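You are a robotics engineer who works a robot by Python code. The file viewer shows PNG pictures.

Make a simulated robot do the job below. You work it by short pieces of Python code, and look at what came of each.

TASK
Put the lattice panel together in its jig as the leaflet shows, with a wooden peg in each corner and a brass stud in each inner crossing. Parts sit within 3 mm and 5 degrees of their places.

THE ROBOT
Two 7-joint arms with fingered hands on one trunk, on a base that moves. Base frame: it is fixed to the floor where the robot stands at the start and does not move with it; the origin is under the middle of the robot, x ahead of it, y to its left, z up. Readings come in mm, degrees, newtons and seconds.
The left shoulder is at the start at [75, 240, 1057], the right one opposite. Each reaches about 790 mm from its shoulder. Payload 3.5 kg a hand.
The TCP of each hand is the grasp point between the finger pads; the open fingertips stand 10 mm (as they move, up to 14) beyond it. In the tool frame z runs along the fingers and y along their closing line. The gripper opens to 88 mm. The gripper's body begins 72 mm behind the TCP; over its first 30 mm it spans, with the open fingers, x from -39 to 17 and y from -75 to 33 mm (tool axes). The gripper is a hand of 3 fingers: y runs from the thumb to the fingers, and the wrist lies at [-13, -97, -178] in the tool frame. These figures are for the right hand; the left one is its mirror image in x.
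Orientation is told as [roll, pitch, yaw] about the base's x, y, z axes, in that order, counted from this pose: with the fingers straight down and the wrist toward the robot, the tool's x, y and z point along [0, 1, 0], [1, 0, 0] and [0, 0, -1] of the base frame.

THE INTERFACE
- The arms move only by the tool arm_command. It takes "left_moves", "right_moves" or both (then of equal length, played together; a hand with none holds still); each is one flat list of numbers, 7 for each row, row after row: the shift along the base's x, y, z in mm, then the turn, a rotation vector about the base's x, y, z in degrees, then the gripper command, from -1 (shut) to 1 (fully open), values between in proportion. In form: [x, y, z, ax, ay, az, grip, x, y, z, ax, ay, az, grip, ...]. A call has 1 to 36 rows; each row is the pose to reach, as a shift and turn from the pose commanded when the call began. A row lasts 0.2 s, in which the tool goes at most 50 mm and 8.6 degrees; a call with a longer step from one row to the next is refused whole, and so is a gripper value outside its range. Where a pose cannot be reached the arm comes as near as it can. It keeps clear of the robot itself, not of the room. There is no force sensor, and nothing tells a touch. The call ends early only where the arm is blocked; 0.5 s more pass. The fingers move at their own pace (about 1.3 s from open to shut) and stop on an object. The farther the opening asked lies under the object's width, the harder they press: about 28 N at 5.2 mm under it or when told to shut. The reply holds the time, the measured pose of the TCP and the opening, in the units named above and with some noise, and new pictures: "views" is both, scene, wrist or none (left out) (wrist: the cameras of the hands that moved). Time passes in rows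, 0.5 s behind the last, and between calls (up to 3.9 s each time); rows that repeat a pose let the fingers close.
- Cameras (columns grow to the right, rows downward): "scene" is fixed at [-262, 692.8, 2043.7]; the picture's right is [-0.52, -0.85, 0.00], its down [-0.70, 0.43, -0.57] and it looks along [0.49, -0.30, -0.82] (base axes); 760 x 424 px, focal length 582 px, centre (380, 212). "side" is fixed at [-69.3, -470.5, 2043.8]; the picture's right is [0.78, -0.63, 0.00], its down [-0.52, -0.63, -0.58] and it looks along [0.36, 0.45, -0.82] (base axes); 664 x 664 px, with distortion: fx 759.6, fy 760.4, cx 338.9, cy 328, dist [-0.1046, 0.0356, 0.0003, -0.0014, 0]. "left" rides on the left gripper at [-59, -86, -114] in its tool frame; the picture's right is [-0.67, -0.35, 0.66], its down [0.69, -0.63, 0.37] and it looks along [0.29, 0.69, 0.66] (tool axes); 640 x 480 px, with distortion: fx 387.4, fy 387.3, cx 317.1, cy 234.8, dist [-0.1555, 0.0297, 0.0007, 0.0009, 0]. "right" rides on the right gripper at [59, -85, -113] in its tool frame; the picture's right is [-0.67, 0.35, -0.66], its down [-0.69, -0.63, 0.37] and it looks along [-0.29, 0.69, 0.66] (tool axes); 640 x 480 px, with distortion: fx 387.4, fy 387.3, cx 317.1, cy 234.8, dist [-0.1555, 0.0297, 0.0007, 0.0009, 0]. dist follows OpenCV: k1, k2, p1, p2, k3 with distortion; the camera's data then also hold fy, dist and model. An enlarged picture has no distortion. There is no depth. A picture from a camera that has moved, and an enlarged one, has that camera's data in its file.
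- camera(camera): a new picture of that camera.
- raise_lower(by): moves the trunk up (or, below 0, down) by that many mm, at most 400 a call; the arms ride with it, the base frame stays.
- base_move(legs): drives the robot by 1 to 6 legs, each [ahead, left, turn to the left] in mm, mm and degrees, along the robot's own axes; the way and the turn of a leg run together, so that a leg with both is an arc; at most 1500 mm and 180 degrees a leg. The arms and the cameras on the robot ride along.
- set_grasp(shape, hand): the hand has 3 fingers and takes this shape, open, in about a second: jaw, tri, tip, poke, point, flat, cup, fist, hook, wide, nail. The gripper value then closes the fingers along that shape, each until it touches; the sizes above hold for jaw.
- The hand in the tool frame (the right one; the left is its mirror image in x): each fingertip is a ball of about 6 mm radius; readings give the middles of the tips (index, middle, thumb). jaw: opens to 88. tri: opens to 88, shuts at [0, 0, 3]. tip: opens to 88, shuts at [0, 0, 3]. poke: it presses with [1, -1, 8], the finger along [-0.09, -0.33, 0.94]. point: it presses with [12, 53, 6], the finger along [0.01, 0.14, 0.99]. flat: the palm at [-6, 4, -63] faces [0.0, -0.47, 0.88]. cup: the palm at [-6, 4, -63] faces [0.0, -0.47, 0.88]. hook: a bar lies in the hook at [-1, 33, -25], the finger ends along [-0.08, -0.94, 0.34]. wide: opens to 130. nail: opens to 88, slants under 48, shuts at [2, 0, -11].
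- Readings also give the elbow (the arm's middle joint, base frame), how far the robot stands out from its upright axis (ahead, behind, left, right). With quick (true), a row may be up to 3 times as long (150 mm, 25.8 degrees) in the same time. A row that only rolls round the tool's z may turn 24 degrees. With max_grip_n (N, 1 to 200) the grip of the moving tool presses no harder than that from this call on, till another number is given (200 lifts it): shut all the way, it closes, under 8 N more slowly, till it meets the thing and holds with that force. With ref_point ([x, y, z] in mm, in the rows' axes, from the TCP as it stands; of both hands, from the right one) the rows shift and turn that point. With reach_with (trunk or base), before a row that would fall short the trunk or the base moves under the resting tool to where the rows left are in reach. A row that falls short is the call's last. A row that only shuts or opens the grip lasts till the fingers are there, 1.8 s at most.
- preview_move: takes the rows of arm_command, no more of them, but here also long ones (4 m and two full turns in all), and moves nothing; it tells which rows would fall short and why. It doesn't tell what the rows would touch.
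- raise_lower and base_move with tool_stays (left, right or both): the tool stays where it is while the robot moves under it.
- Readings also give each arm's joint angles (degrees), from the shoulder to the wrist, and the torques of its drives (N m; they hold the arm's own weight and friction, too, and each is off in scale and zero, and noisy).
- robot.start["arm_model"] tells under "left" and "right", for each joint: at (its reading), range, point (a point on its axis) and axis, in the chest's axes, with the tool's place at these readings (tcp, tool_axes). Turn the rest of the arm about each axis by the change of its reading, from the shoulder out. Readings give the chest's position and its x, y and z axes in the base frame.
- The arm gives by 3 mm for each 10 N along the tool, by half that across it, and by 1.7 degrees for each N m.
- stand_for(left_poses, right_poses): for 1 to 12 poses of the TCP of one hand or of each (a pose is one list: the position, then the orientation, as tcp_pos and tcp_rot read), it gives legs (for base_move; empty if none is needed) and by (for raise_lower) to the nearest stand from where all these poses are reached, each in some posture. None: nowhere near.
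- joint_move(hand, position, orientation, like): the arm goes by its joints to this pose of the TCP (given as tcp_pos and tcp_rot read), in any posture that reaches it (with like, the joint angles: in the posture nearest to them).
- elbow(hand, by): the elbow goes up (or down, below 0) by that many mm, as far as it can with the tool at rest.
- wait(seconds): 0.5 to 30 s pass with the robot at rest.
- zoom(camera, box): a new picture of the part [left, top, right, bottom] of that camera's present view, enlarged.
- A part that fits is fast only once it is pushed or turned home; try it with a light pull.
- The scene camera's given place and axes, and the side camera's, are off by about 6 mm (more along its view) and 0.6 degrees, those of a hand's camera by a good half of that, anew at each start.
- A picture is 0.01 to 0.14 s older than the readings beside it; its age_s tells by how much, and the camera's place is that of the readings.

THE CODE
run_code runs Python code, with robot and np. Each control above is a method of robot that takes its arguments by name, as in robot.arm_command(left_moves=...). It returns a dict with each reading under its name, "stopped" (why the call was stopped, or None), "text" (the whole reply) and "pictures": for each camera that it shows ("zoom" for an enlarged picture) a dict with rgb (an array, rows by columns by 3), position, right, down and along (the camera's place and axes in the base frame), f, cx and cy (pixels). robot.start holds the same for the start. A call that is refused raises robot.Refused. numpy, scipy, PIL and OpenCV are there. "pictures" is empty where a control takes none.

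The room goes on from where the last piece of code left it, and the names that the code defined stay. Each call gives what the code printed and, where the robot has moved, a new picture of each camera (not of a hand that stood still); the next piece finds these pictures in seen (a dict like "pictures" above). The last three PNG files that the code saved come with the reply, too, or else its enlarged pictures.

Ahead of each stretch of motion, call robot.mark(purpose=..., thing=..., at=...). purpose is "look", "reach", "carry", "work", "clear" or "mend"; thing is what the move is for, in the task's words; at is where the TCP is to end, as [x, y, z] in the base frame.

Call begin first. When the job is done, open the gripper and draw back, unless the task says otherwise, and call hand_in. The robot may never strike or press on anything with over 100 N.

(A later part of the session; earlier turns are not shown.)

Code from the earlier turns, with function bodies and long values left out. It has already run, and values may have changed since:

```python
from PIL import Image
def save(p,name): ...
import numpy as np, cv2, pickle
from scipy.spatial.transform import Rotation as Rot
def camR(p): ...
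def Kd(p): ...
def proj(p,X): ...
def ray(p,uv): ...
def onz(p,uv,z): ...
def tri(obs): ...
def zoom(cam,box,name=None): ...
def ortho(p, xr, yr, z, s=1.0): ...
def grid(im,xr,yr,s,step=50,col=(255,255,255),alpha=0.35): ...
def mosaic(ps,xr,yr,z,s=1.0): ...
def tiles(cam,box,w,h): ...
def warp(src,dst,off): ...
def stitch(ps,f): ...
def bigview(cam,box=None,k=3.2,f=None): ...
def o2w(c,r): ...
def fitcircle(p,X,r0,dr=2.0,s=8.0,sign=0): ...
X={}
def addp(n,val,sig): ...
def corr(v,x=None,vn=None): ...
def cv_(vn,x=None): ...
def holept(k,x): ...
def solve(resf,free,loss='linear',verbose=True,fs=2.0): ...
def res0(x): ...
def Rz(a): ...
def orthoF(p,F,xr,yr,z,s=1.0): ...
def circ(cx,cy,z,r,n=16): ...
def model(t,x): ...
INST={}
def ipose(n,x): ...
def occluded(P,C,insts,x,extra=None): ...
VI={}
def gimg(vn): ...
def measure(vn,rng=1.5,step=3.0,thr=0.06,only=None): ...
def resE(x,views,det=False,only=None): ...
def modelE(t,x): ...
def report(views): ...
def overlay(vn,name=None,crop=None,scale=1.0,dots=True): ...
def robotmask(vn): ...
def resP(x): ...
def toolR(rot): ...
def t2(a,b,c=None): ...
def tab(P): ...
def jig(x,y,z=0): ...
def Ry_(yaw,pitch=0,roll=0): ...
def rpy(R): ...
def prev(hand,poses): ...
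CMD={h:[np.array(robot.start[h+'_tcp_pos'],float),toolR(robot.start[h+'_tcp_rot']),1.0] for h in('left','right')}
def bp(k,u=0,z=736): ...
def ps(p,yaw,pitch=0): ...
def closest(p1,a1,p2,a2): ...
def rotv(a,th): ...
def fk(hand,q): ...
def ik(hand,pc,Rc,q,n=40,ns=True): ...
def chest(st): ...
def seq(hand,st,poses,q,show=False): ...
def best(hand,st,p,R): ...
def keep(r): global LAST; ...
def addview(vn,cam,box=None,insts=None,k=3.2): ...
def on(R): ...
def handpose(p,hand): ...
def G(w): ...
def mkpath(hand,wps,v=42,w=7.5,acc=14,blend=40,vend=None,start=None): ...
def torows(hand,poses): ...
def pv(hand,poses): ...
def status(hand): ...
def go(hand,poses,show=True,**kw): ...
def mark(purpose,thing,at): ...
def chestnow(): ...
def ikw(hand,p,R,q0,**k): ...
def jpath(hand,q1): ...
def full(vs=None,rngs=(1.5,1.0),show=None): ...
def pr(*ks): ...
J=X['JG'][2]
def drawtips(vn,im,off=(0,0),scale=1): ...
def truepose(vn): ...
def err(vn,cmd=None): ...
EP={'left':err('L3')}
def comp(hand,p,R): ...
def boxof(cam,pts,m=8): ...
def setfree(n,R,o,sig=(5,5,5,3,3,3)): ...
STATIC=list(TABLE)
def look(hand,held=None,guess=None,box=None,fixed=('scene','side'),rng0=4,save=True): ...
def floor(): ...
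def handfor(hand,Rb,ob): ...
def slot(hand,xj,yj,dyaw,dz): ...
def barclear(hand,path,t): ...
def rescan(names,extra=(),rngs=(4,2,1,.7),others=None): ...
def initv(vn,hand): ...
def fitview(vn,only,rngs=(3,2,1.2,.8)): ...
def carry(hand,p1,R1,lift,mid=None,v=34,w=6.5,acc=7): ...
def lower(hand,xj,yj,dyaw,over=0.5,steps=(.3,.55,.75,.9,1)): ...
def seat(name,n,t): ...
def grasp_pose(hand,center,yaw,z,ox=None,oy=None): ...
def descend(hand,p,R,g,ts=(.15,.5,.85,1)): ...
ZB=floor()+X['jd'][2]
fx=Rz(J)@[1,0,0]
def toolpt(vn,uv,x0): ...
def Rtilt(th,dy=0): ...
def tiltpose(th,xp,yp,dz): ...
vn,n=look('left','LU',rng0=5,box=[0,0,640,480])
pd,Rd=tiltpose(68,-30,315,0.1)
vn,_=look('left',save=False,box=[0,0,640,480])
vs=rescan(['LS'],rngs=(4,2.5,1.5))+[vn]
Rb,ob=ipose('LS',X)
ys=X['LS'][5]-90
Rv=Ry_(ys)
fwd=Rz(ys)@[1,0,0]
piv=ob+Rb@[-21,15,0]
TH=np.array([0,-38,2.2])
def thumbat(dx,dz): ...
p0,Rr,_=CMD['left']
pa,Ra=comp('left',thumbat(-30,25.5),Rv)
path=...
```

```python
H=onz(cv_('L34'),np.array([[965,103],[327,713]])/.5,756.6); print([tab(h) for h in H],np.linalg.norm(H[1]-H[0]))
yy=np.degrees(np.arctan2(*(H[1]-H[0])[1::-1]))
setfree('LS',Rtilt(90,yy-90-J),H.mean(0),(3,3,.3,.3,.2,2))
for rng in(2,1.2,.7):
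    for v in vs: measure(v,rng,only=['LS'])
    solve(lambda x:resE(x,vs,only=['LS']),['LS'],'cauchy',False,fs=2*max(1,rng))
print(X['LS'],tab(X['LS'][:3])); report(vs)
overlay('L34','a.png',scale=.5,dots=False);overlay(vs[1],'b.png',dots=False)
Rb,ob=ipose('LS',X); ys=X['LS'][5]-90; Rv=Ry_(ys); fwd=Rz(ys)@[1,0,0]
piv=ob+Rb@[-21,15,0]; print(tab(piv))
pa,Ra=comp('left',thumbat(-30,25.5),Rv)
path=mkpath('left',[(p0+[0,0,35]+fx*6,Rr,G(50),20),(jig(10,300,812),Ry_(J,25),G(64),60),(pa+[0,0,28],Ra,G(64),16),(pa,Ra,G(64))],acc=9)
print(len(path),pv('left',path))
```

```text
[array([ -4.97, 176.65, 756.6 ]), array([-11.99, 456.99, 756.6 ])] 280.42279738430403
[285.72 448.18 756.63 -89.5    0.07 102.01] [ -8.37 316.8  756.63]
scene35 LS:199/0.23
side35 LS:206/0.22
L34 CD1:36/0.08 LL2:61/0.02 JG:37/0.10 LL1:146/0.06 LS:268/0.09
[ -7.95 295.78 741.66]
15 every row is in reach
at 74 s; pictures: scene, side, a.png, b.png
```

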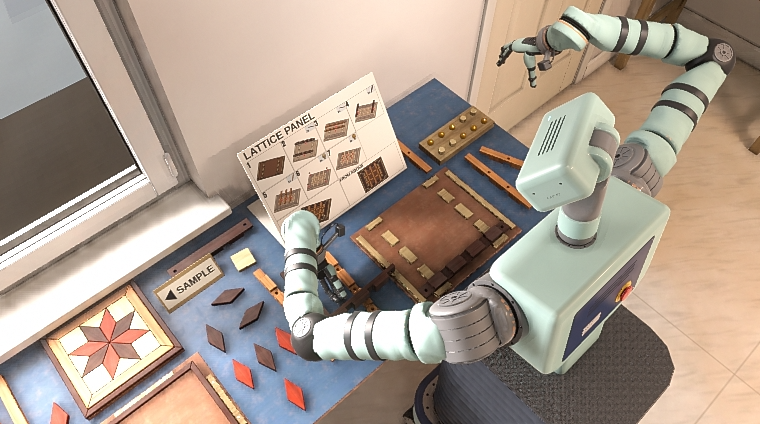

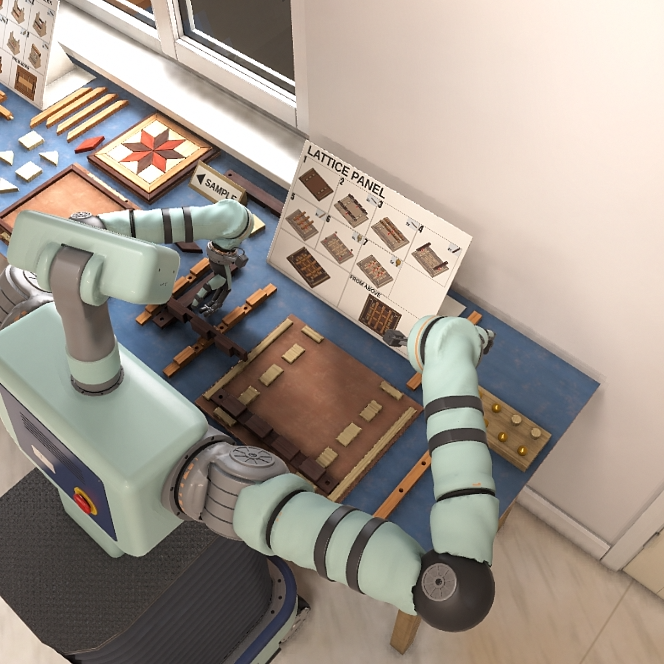

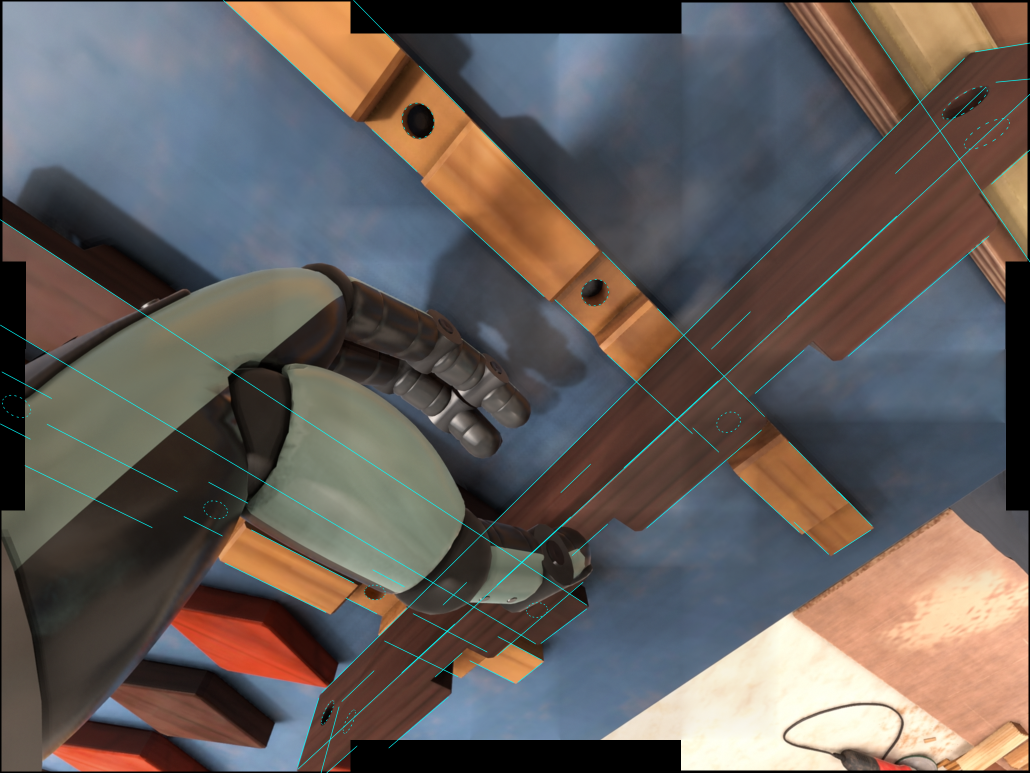

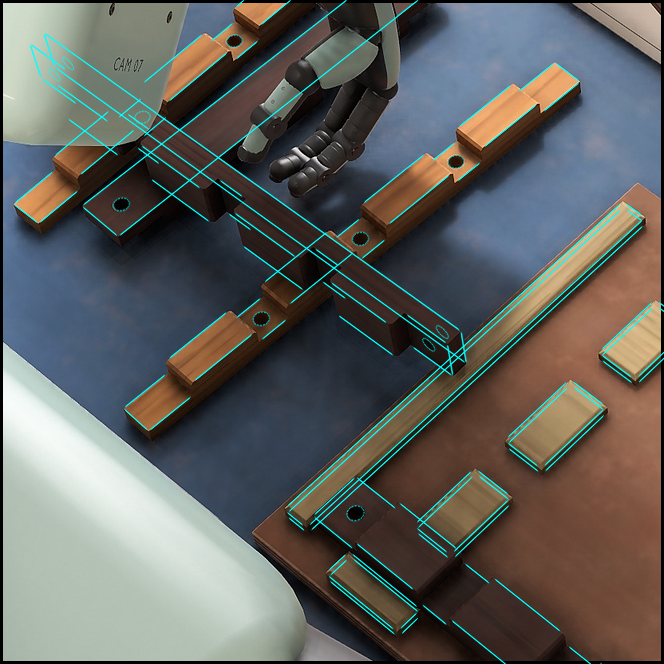

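```python
mark('mend','fallen dark long rail',pa)
go('left',path)
vn,_=look('left',save=False)
p,R=truepose(vn); print('thumb rel. pivot',(p+R@np.array(LAST['left_fingertips'][2])-piv)@Rz(ys))
Image.fromarray(drawtips(vn,overlay(vn,dots=False))[600:1580,300:1400]).save('a.png')
```

```text
NOTE ["left joints allow a turn about the tool's z of: [300.0, -80.0]"]
t 77.8 left stopped None | cmd [298.09 430.46 769.36] [ 0.    0.   12.01] 
 cam-tcp - cmd [ 0.27 -0.86  0.79] [-0.16  0.19 -0.15] | read - cmd [-0.39 -0.26  0.84] [-0.12  0.08 -0.11]
 width 64.8 tips [[-5.2, 38.6, 3.4], [9.7, 36.8, 2.7], [-0.3, -38.9, 2.2]] q [11.2, 52.5, -29.2, 133.3, 42.4, -92.2, 83.4] elbow [-23.5, 604.6, 925.7] chest [-19.9, 127.7, 1124.9]
L36 hand err [-0.47  0.13  0.6 ] [-0.21  0.13 -0.15] v [-0.48  1.31  0.06  0.05  0.01 -0.05]
L36 CD1:38/0.09 LL2:27/0.10 CD2:76/0.16 JG:108/0.25 LL1:138/0.06 LS:192/0.17
thumb rel. pivot [-30.8    1.13  26.22]
at 78 s; pictures: scene, left, side, a.png
```

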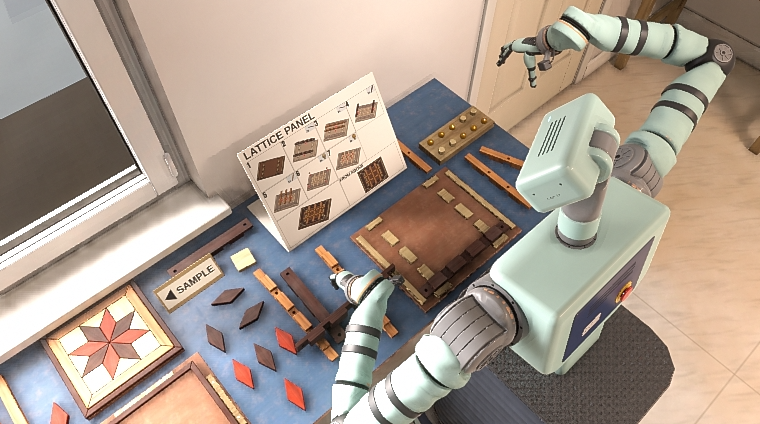

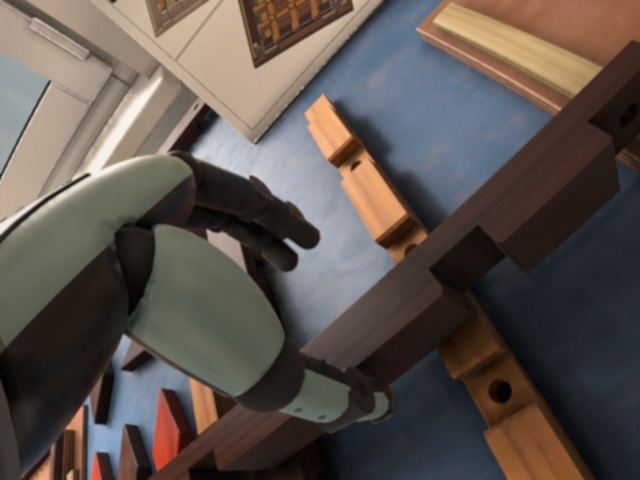

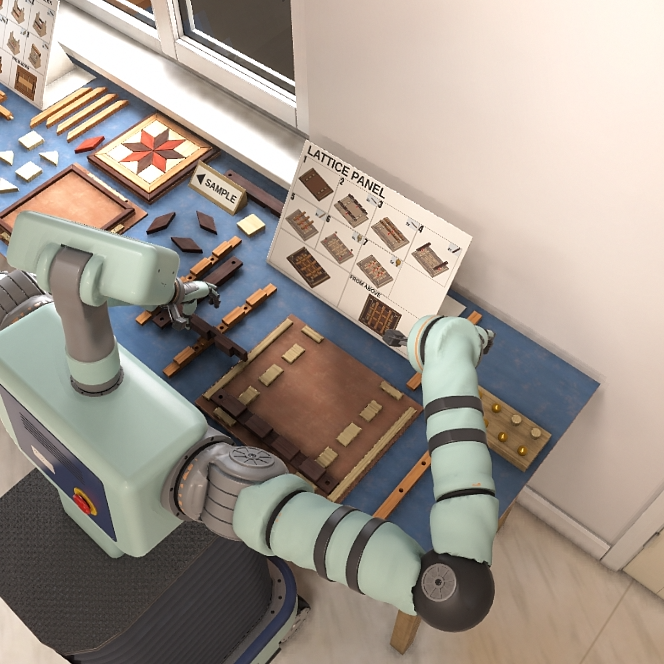

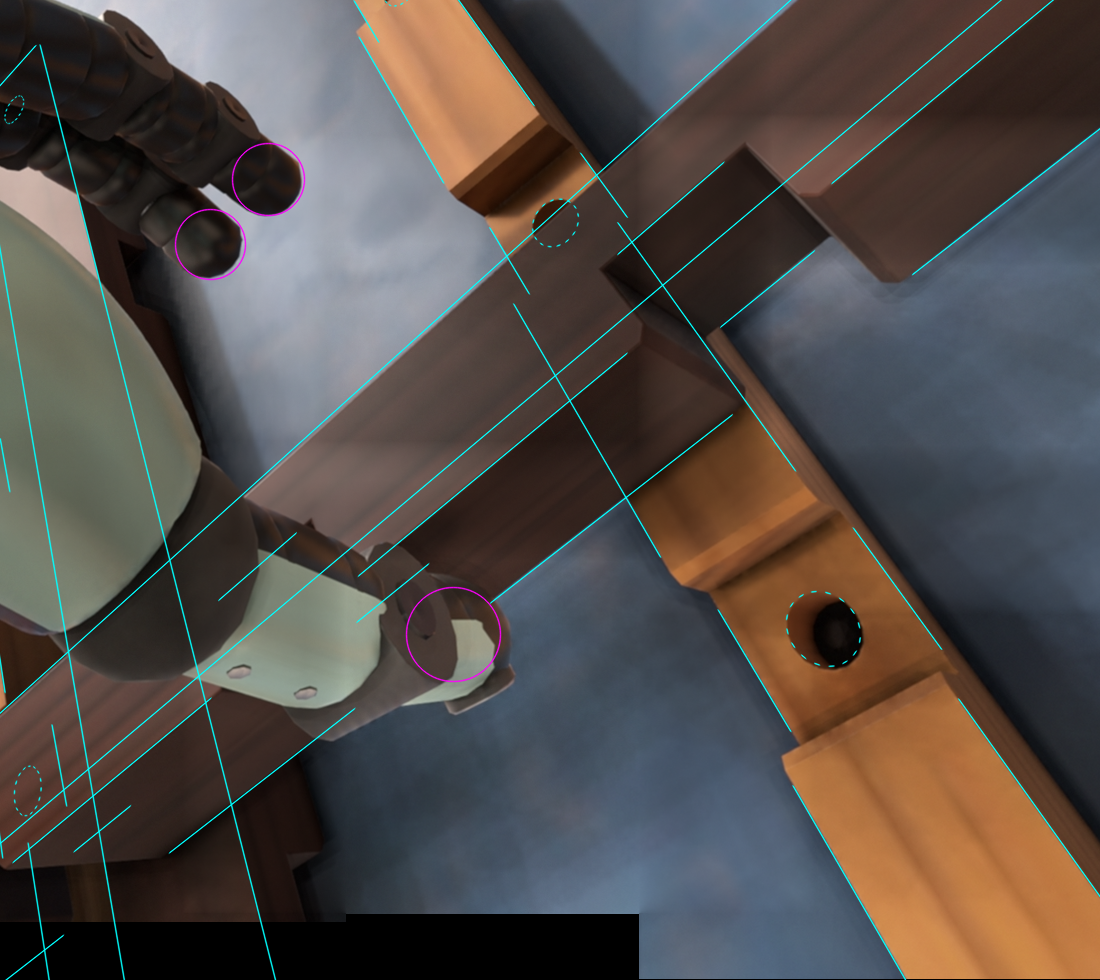

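```python
p0,Rr,g=CMD['left']; c0=np.array([-30.8,26.2]); pts=[(-26,24.5)]
for th in(6,13,20,27,34,40,44):
    t=np.radians(th); pts.append((-25.3*np.cos(t)+24.5*np.sin(t),25.3*np.sin(t)+24.5*np.cos(t)+th*.02))
path=[(p0+fwd*(a-c0[0])+[0,0,b-c0[1]],Rr,g) for a,b in pts]
go('left',path)
STATIC.remove('LS')
vn,_=look('left',save=False); overlay(vn,'a.png',scale=.6,dots=False)
zoom('side',[150,270,270,390],'b.png');
```

```text
NOTE ["left joints allow a turn about the tool's z of: [300.0, -80.0]"]
t 79.8 left stopped None | cmd [327.06 436.62 779.24] [ 0.    0.   12.01] 
 cam-tcp - cmd [ 0.27 -0.73  0.52] [-0.25  0.16 -0.09] | read - cmd [-0.26  0.58  0.06] [-0.12  0.08 -0.11]
 width 64.8 tips [[-5.2, 38.6, 3.4], [9.7, 36.8, 2.7], [-0.3, -38.9, 2.2]] q [16.3, 51.6, -28.3, 129.4, 46.7, -93.1, 81.9] elbow [-1.9, 600.6, 926.7] chest [-19.7, 127.7, 1124.9]
L37 hand err [-0.93 -0.42 -0.12] [-0.17  0.17 -0.14] v [ 0.59  1.35 -0.19  0.02 -0.04  0.09]
L37 CD1:34/0.10 LL2:26/0.03 CD2:53/0.18 JG:108/0.13 LL1:142/0.07
at 80 s; pictures: scene, left, side, a.png, b.png
```

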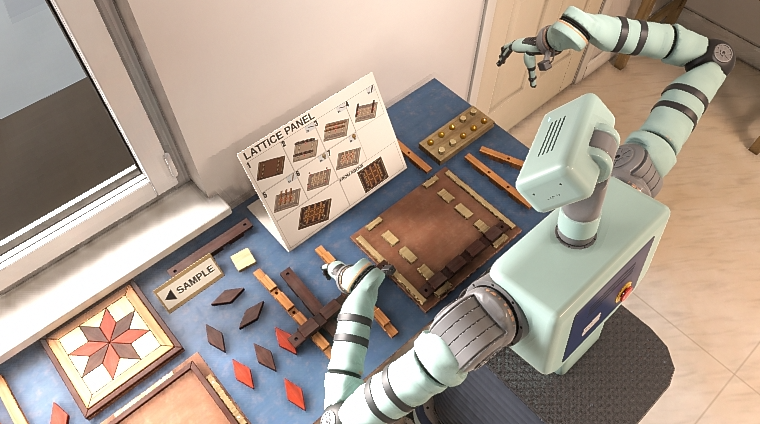

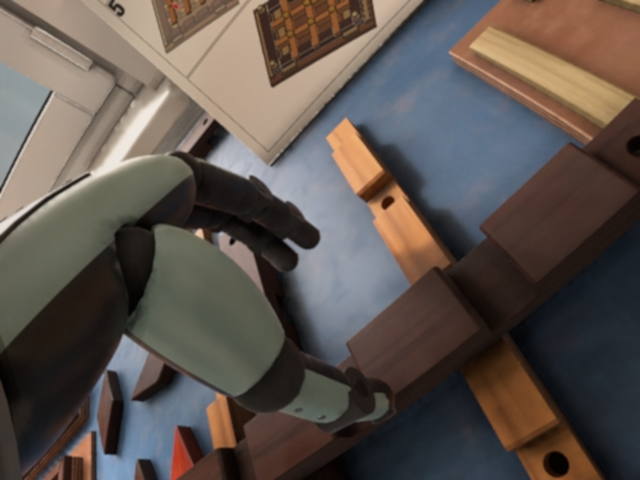

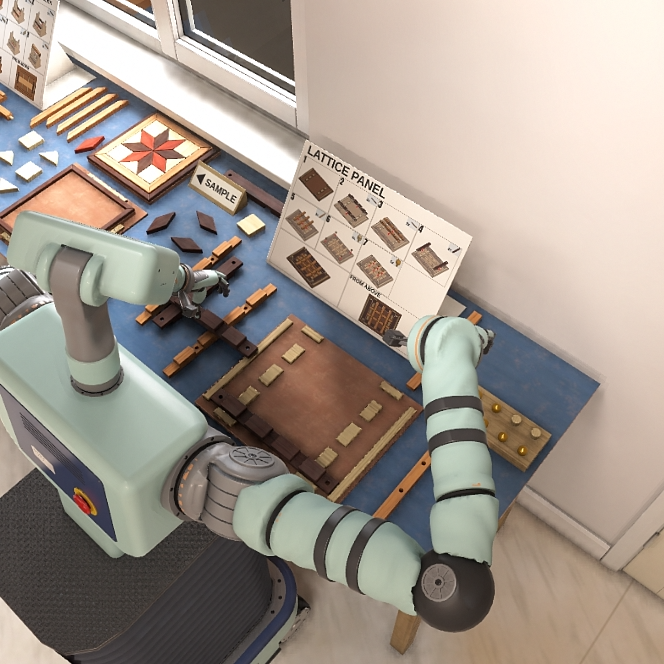

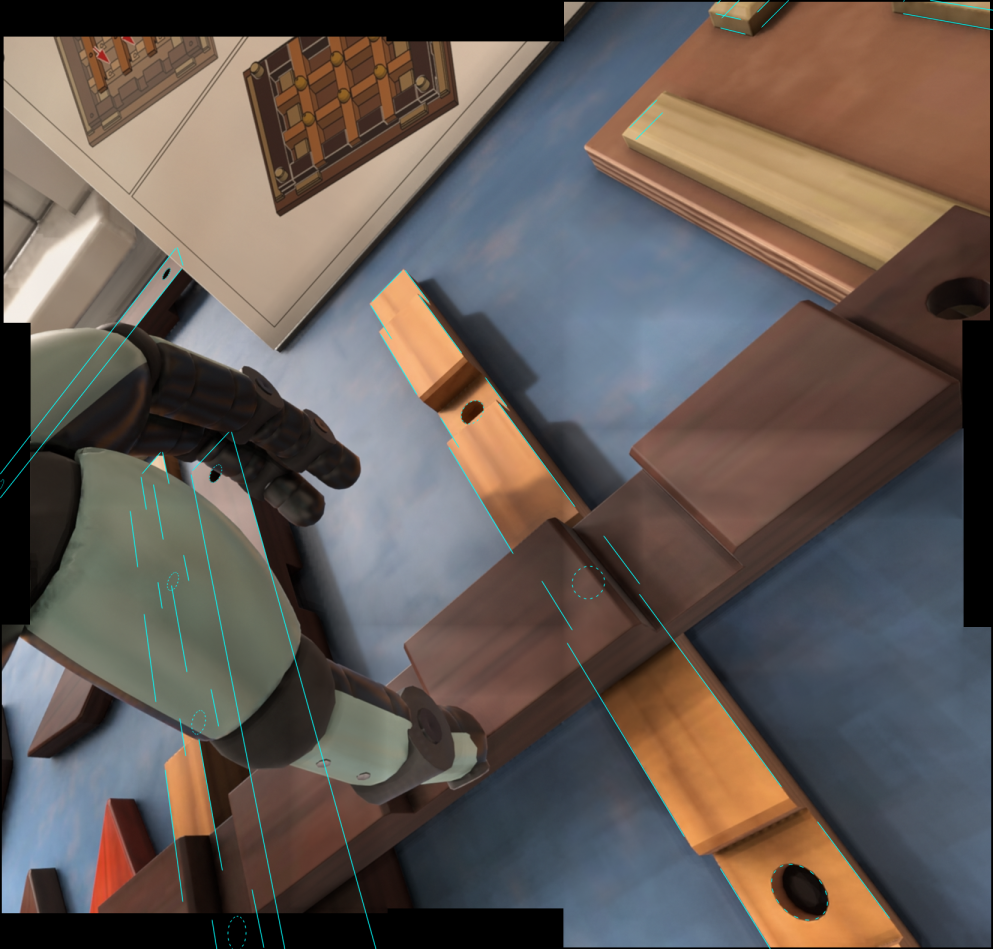

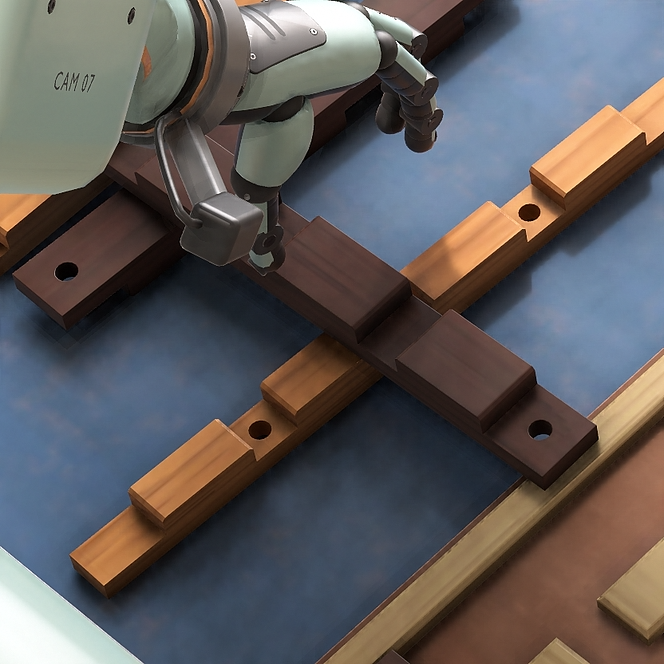

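```python
INST['LS']=('LD','free'); h=onz(cv_(vn),np.array([955,299])/.6,751.6); print(tab(h))
setfree('LS',Rz(ys+90),np.r_[(h+Rz(ys+90)@[140,0,0])[:2],741.6],(3,3,.4,.4,.3,2))
VI[vn]=STATIC+['LS']
vs=rescan(['LS'],rngs=(3,2,1.2))+[vn]
for rng in(2,1.2,.7):
    for v in vs: measure(v,rng,only=['LS'])
    solve(lambda x:resE(x,vs,only=['LS']),['LS'],'cauchy',False,fs=2*max(1,rng))
print(X['LS'],tab(X['LS'][:3])); report(vs); overlay(vn,'a.png',scale=.5,dots=False);
```

```text
[ 10.82 177.59 751.6 ]
LS [300.54 451.07 741.53   0.52   0.12 101.93] moved [-0.3  -0.68 -0.07  0.52  0.12 -0.08] jig [  6.73 316.93 741.53]
scene38 LS:137/0.18
side38 LS:124/0.14
[300.63 451.17 741.28   0.55   0.07 101.93] [  6.84 317.01 741.28]
scene38 LS:136/0.14
side38 LS:123/0.15
L37 CD1:34/0.10 LL2:26/0.03 CD2:53/0.18 JG:108/0.13 LL1:142/0.07 LS:117/0.07
at 80 s; pictures: a.png
```

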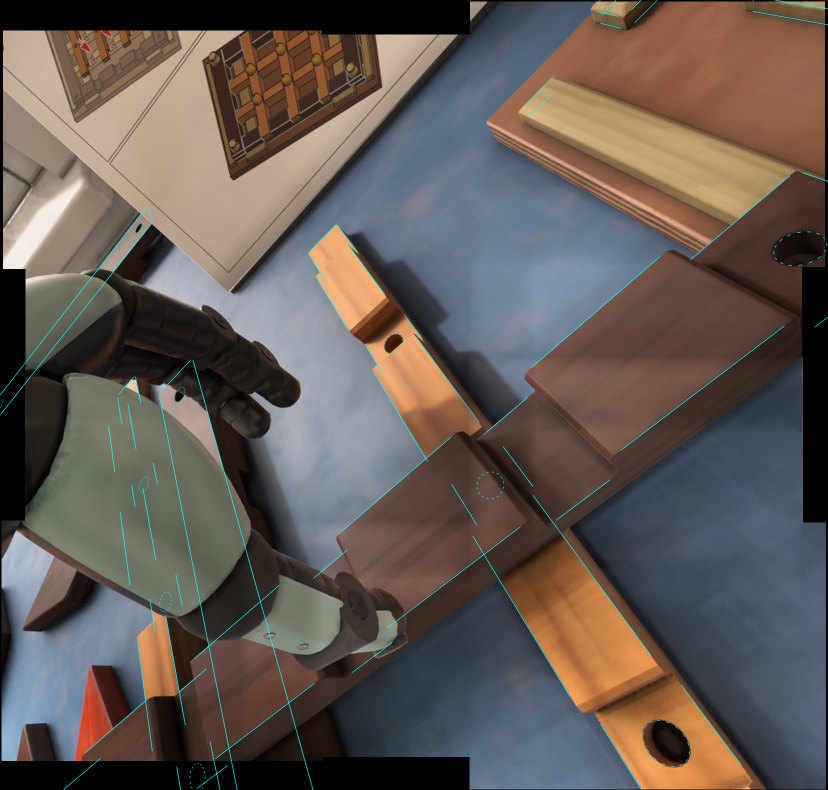

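```python
U=X['LS']
p,R=grasp_pose('left',U,U[5]-90,741.5+8.8,ox=1.8)
p0,Rr,_=CMD['left']
path=mkpath('left',[(np.r_[p[:2],p0[2]-3],R,G(46),10),(p,R,G(44))],v=14,acc=6)
mark('reach','first dark long rail',p)
go('left',path+[(p,R,-1.0)],max_grip_n=9,show=False)
mark('carry','first dark long rail',jig(105,0,floor()+9))
go('left',[(p+[0,0,d],R,-1.0) for d in(2,8,14)])
g=ipose('LS',X)
vn,n=look('left','LD1',(g[0],g[1]+[0,0,13]),rng0=4,save=False)
p1,R1=slot('left',105,0,90,17)
path=carry('left',p1,R1,16)
print(len(path),pv('left',path)); barclear('left',path,'LD')
```

```text
NOTE ["left joints allow a turn about the tool's z of: [300.0, -90.0]"]
NOTE ["left joints allow a turn about the tool's z of: [290.0, -90.0]"]
t 83.6 left stopped None | cmd [303.11 450.07 764.42] [ 0.13 -0.2  12.07] 
 cam-tcp - cmd [-0.83 -1.53 -0.68] [ 0.16  0.17 -0.16] | read - cmd [-0.21 -0.37  0.68] [ 0.24  0.16 -0.07]
 width 26.3 tips [[-5.9, 18.8, 2.7], [7.9, 18.1, 3.7], [-0.2, -19.5, 2.4]] q [10.2, 54.2, -27.3, 130.8, 42.1, -87.4, 80.0] elbow [-30.7, 611.5, 930.5] chest [-19.9, 127.8, 1124.9]
L39 hand err [-0.12 -0.53 -0.75] [ 0.1   0.07 -0.24] v [-0.91  0.39  0.85  0.14  0.02 -0.04]
 joint: hand err [-0.09 -0.53 -0.71] [ 0.08  0.07 -0.22]
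LD1_39 [300.88 450.7  753.89   0.36   1.04 101.66] in jig [  7.   316.51 753.89] yaw-J 91.15 | in hand [ 1.54 -1.88  9.83] [89.81  1.26  0.51]
L39 CD1:45/0.08 LL2:34/0.09 CD2:94/0.14 JG:50/0.14 LL1:130/0.09 LD1_39:130/0.07
scene39 LD1_39:167/0.13
side39 LD1_39:107/0.14
15 every row is in reach
[  9. 315. 770.] x -11.0 26.0 y 161.0 472.0 z 757.0
[ 12. 307. 778.] x -9.0 28.0 y 154.0 464.0 z 765.0
[ 17. 289. 780.] x -3.0 34.0 y 136.0 446.0 z 768.0
[ 25. 265. 780.] x 5.0 41.0 y 111.0 421.0 z 768.0
[ 34. 234. 780.] x 15.0 50.0 y 81.0 391.0 z 768.0
[ 44. 202. 780.] x 25.0 60.0 y 48.0 359.0 z 769.0
[ 54. 170. 780.] x 35.0 69.0 y 16.0 327.0 z 769.0
[ 64. 138. 780.] x 45.0 79.0 y -16.0 294.0 z 769.0
[ 74. 106. 780.] x 56.0 89.0 y -48.0 262.0 z 769.0
[ 84.  74. 780.] x 66.0 98.0 y -80.0 230.0 z 770.0
[ 93.  44. 780.] x 75.0 107.0 y -110.0 200.0 z 770.0
[100.  20. 780.] x 83.0 114.0 y -133.0 176.0 z 770.0
[105.   4. 776.] x 88.0 119.0 y -150.0 160.0 z 766.0
[107.  -1. 766.] x 90.0 121.0 y -154.0 156.0 z 756.0
[107.  -1. 762.] x 90.0 121.0 y -154.0 155.0 z 752.0
at 84 s; pictures: scene, left, side, 701_zoom.png, 702_zoom.png, 703_zoom.png
```

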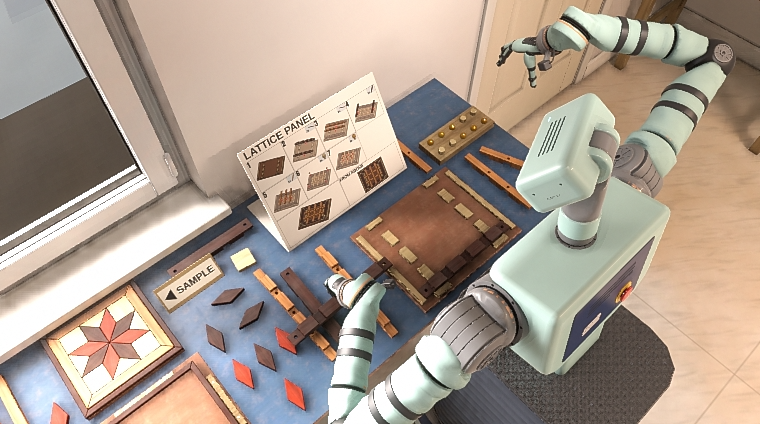

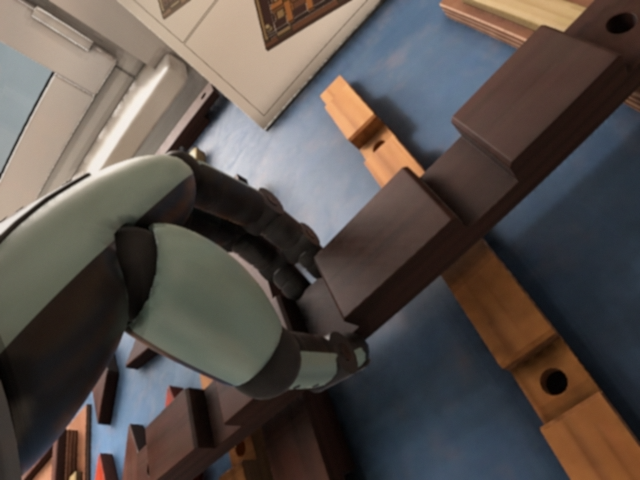

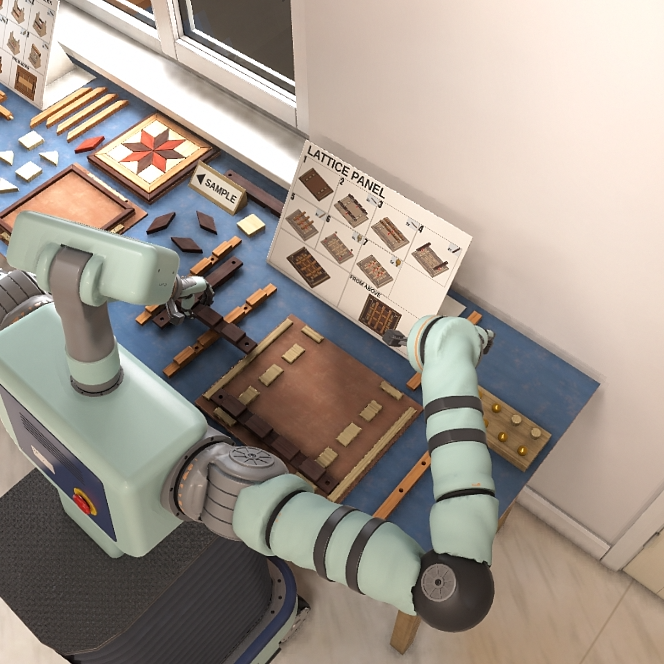

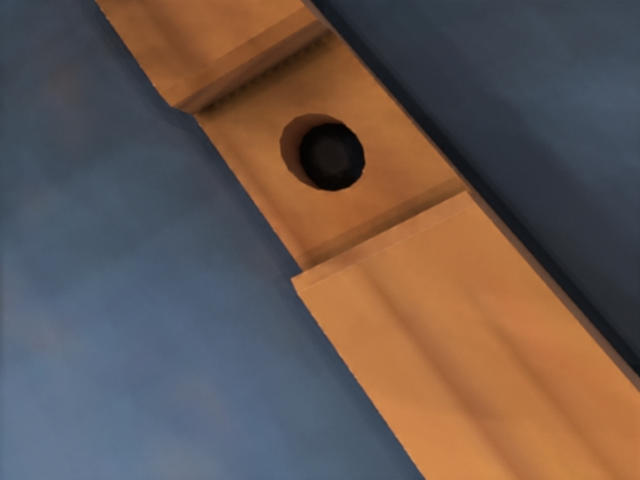

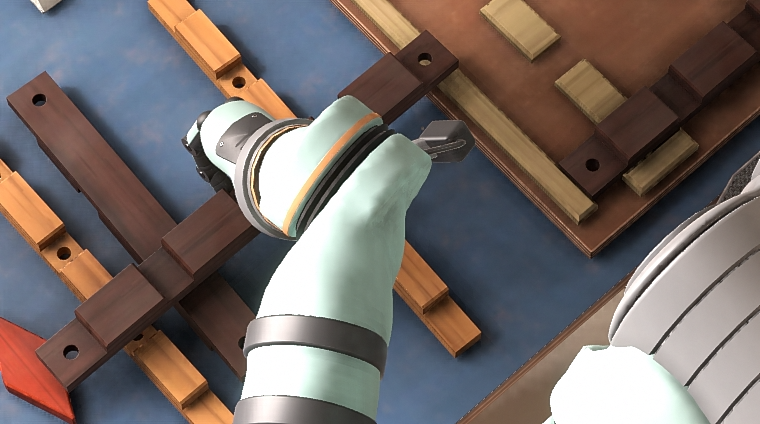

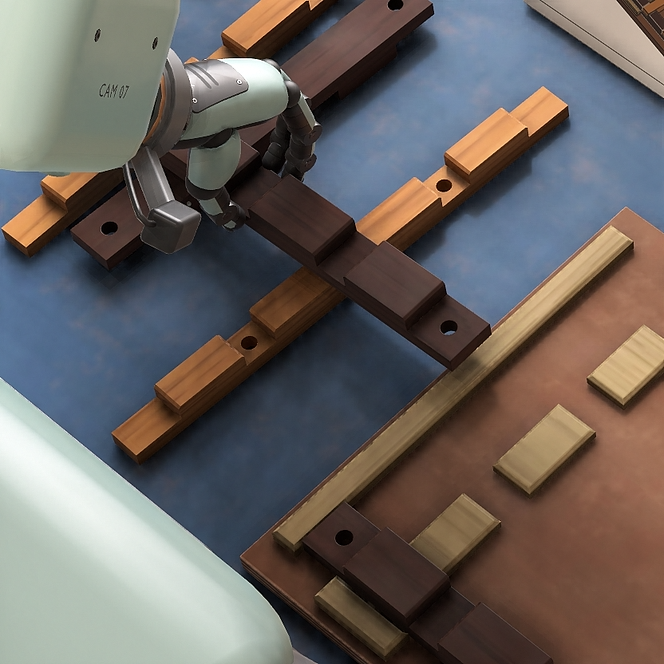

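```python
go('left',path)
vn,n=look('left','LD1',rng0=4)
```

```text
NOTE ["left joints allow a turn about the tool's z of: [140.0, -30.0]"]
t 87.2 left stopped None | cmd [457.12 156.51 761.62] [ 1.17 -0.57 10.92] 
 cam-tcp - cmd [ 1.38 -1.69 -0.66] [ 0.14 -0.06  0.04] | read - cmd [-0.32 -2.31  0.18] [ 0.14 -0.01  0.08]
 width 26.3 tips [[-5.2, 17.9, 3.0], [7.9, 18.1, 3.7], [-0.2, -19.5, 2.4]] q [48.9, 3.6, -50.3, 85.6, 32.5, -107.2, 97.0] elbow [187.5, 373.8, 895.6] chest [-18.4, 127.0, 1128.9]
L40 hand err [ 1.1  -1.46  0.12] [ 0.23 -0.04  0.12] v [-0.42 -0.19 -0.55 -0.09 -0.08  0.02]
 joint: hand err [ 1.01 -1.49  0.06] [ 0.2  -0.06  0.14]
LD1_40 [456.06 156.56 751.66  -0.46   0.51 100.8 ] in jig [105.94  -1.   751.66] yaw-J 90.29 | in hand [ 1.67 -1.85 10.04] [89.75  1.86  0.2 ]
L40 CL3:88/0.04 JG:28/0.16 LD1_40:127/0.04
scene40 LD1_40:104/0.07
side40 LD1_40:111/0.07
at 87 s; pictures: scene, left, side, a.png, b.png, c.png
```

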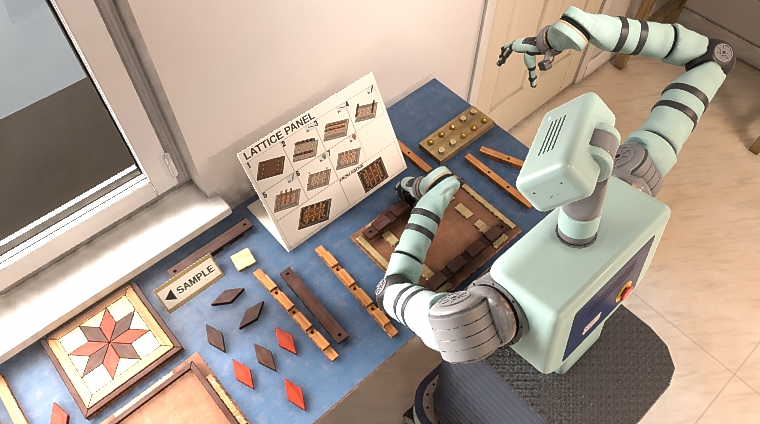

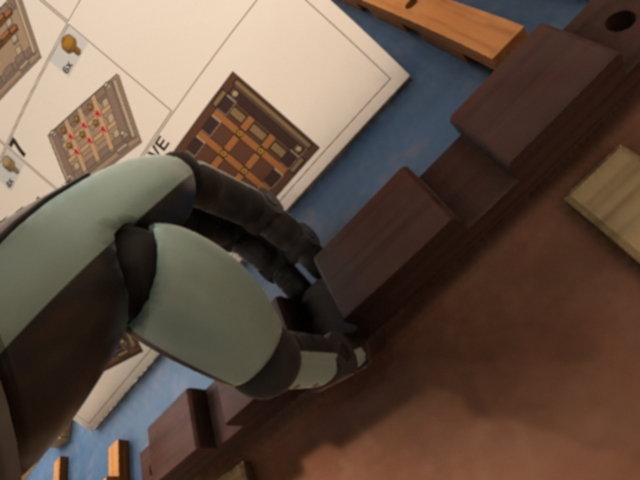

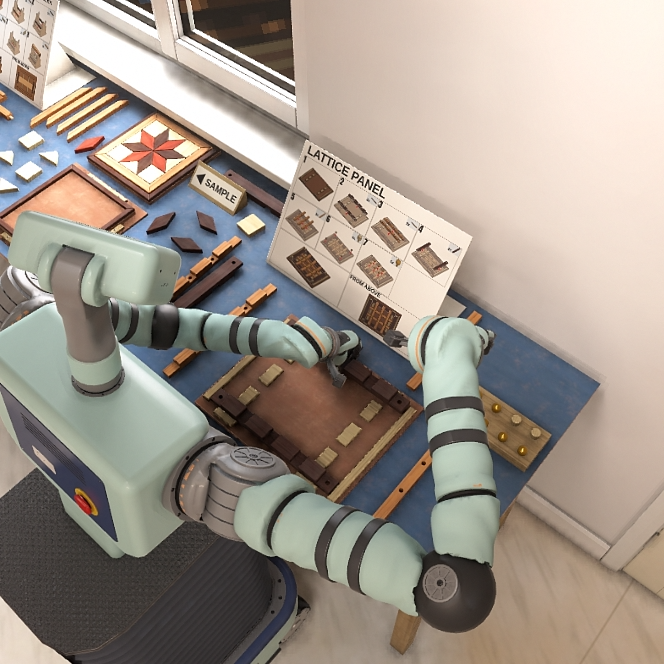

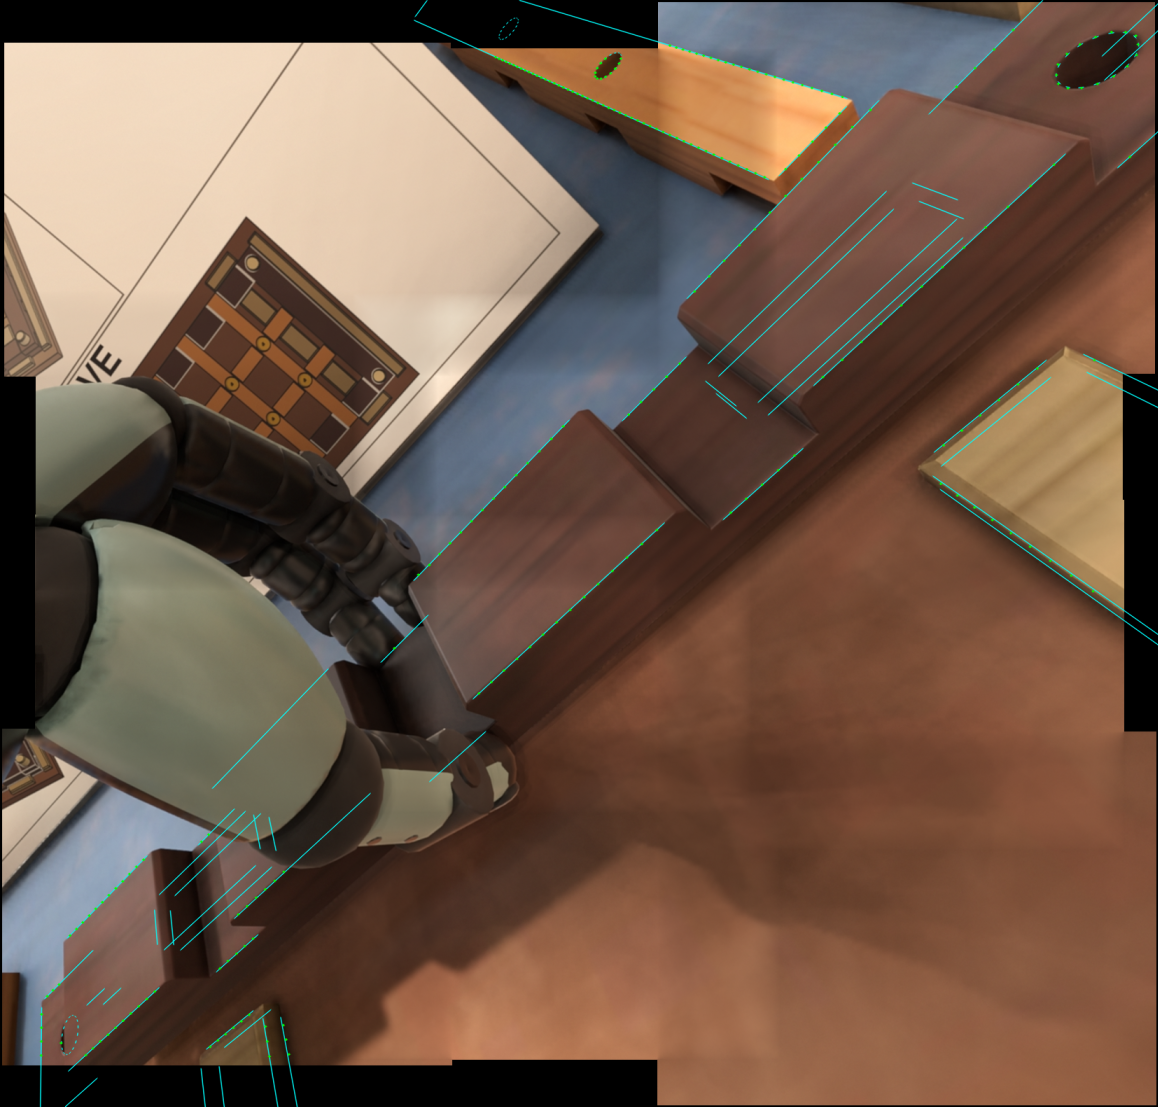

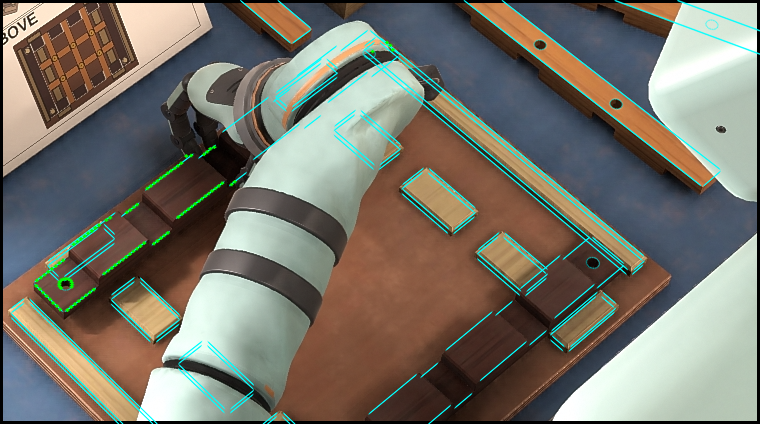

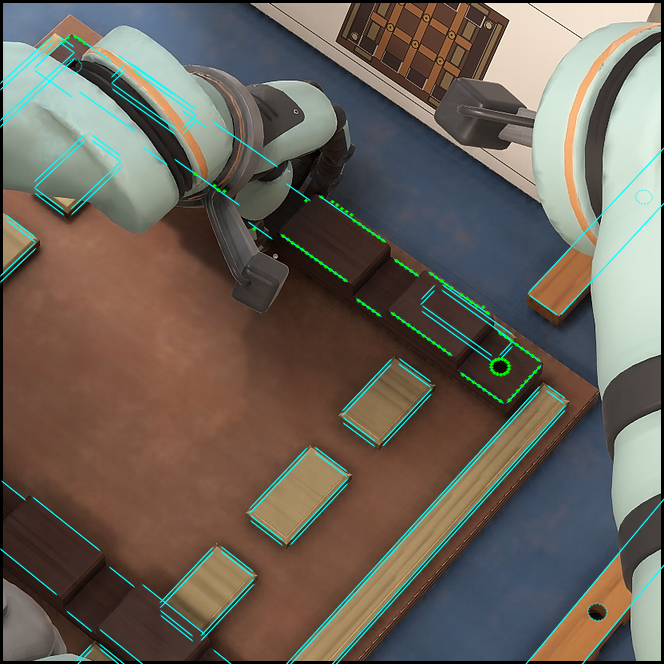

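```python
go('left',lower('left',105,0.1,90,steps=(.15,.35,.55,.75,.92,1)))
vn,n=look('left','LD1',rng0=3,save=False); print(floor()); zoom('side',[330,330,440,440],'a.png');
```

```text
NOTE ["left joints allow a turn about the tool's z of: [130.0, -30.0]"]
t 88.6 left stopped None | cmd [456.08 157.34 743.52] [ 1.67 -0.11 10.62] 
 cam-tcp - cmd [ 1.26 -2.03  1.82] [-0.05 -0.29 -0.08] | read - cmd [ 0.72 -0.84  2.68] [ 0.06 -0.18 -0.12]
 width 27.5 tips [[-5.0, 16.9, 3.1], [8.6, 18.4, 2.3], [-1.1, -20.4, 2.5]] q [48.5, 4.0, -51.7, 83.5, 31.4, -103.9, 96.1] elbow [184.7, 373.3, 895.5] chest [-19.3, 126.5, 1127.8]
L41 hand err [ 1.9  -1.36  1.64] [-0.16 -0.27 -0.08] v [-0.75 -0.03  0.81 -0.    0.09 -0.06]
 joint: hand err [ 1.8  -1.41  1.45] [-0.21 -0.36 -0.02]
LD1_41 [453.86 156.35 735.21   1.64  -1.4  101.66] in jig [103.74  -0.8  735.21] yaw-J 91.15 | in hand [ 0.91 -3.94  9.76] [91.05 -0.01  2.09]
L41 CL3:38/0.08 JG:45/0.21 LD1_41:40/0.22
scene41 LD1_41:102/0.49
side41 LD1_41:83/0.41
734.0980475068249
at 89 s; pictures: scene, left, side, a.png
```

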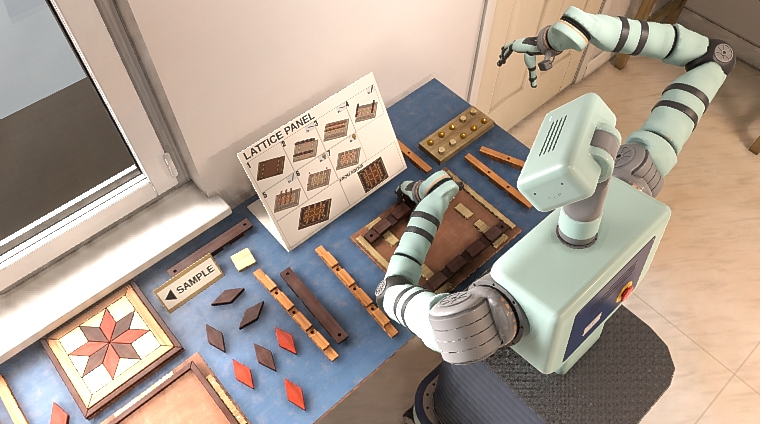

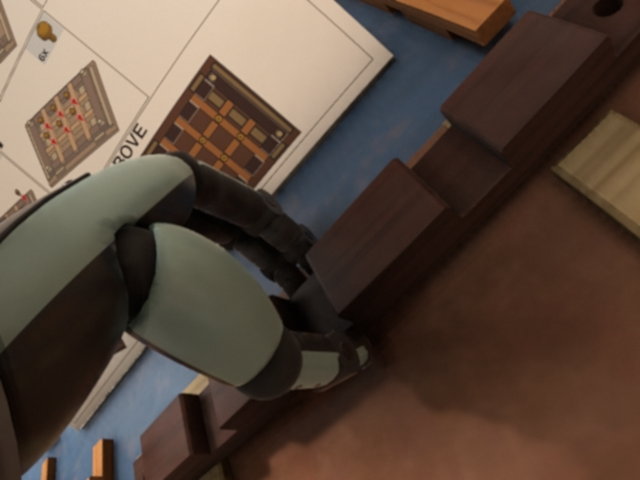

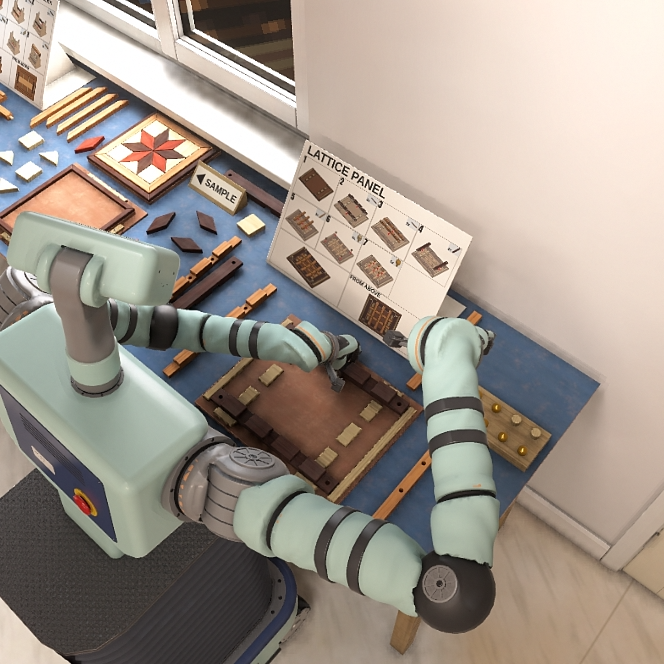

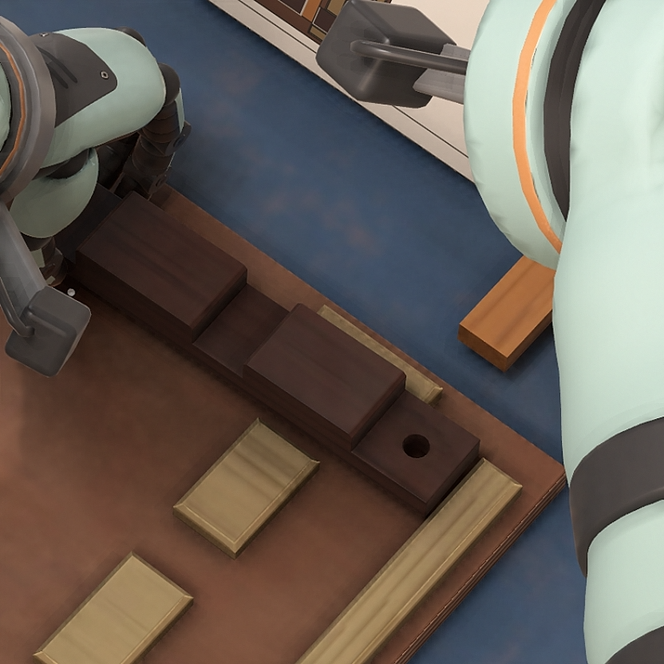

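```python
def refit(n,vs,guesses,rngs=(3,2,1.2,.7)):
    best=None
    for g in guesses:
        setfree(n,*g)
        for rng in rngs:
            for v in vs: measure(v,rng,only=[n])
            solve(lambda x:resE(x,vs,only=[n]),[n],'cauchy',False,fs=2*max(1,rng))
        r=resE(X,vs,only=[n]); sc=(np.abs(r)<1.5).sum(); print(X[n],tab(X[n][:3]),sc)
        if best is None or sc>best[0]: best=(sc,X[n].copy())
    X[n][:]=best[1]
    for v in vs: measure(v,.7,only=[n])
    report(vs)
vs=['L41','scene41','side41']; n='LD1_41'
gs=[(Rz(J+90)@Rot.from_euler('yx',[pt,rl],degrees=True).as_matrix(),jig(105+dx,0,floor()+dz)) for pt,rl,dz,dx in((0,0,3,0),(2.5,0,4,0),(1.5,8,4,0),(1.5,-8,4,0))]
refit(n,vs,gs)
overlay('L41','a.png',scale=.7); overlay('scene41','b.png',scale=1.5,dots=False); overlay('side41','c.png',scale=1.5,dots=False);
```

```text
[454.39 157.13 740.33  -0.27   0.55 102.13] [104.41  -0.13 740.33] 292
[454.36 157.27 740.34  -0.29   0.46 102.21] [104.4    0.02 740.34] 291
[454.35 157.27 740.35  -0.29   0.46 102.2 ] [104.4    0.01 740.35] 291
[451.23 154.19 743.7   -0.08   2.65  99.92] [100.76  -2.45 743.7 ] 135
L41 CL3:38/0.08 JG:45/0.21 LD1_41:116/0.07
scene41 LD1_41:109/0.13
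side41 LD1_41:111/0.15
at 89 s; pictures: a.png, b.png, c.png
```

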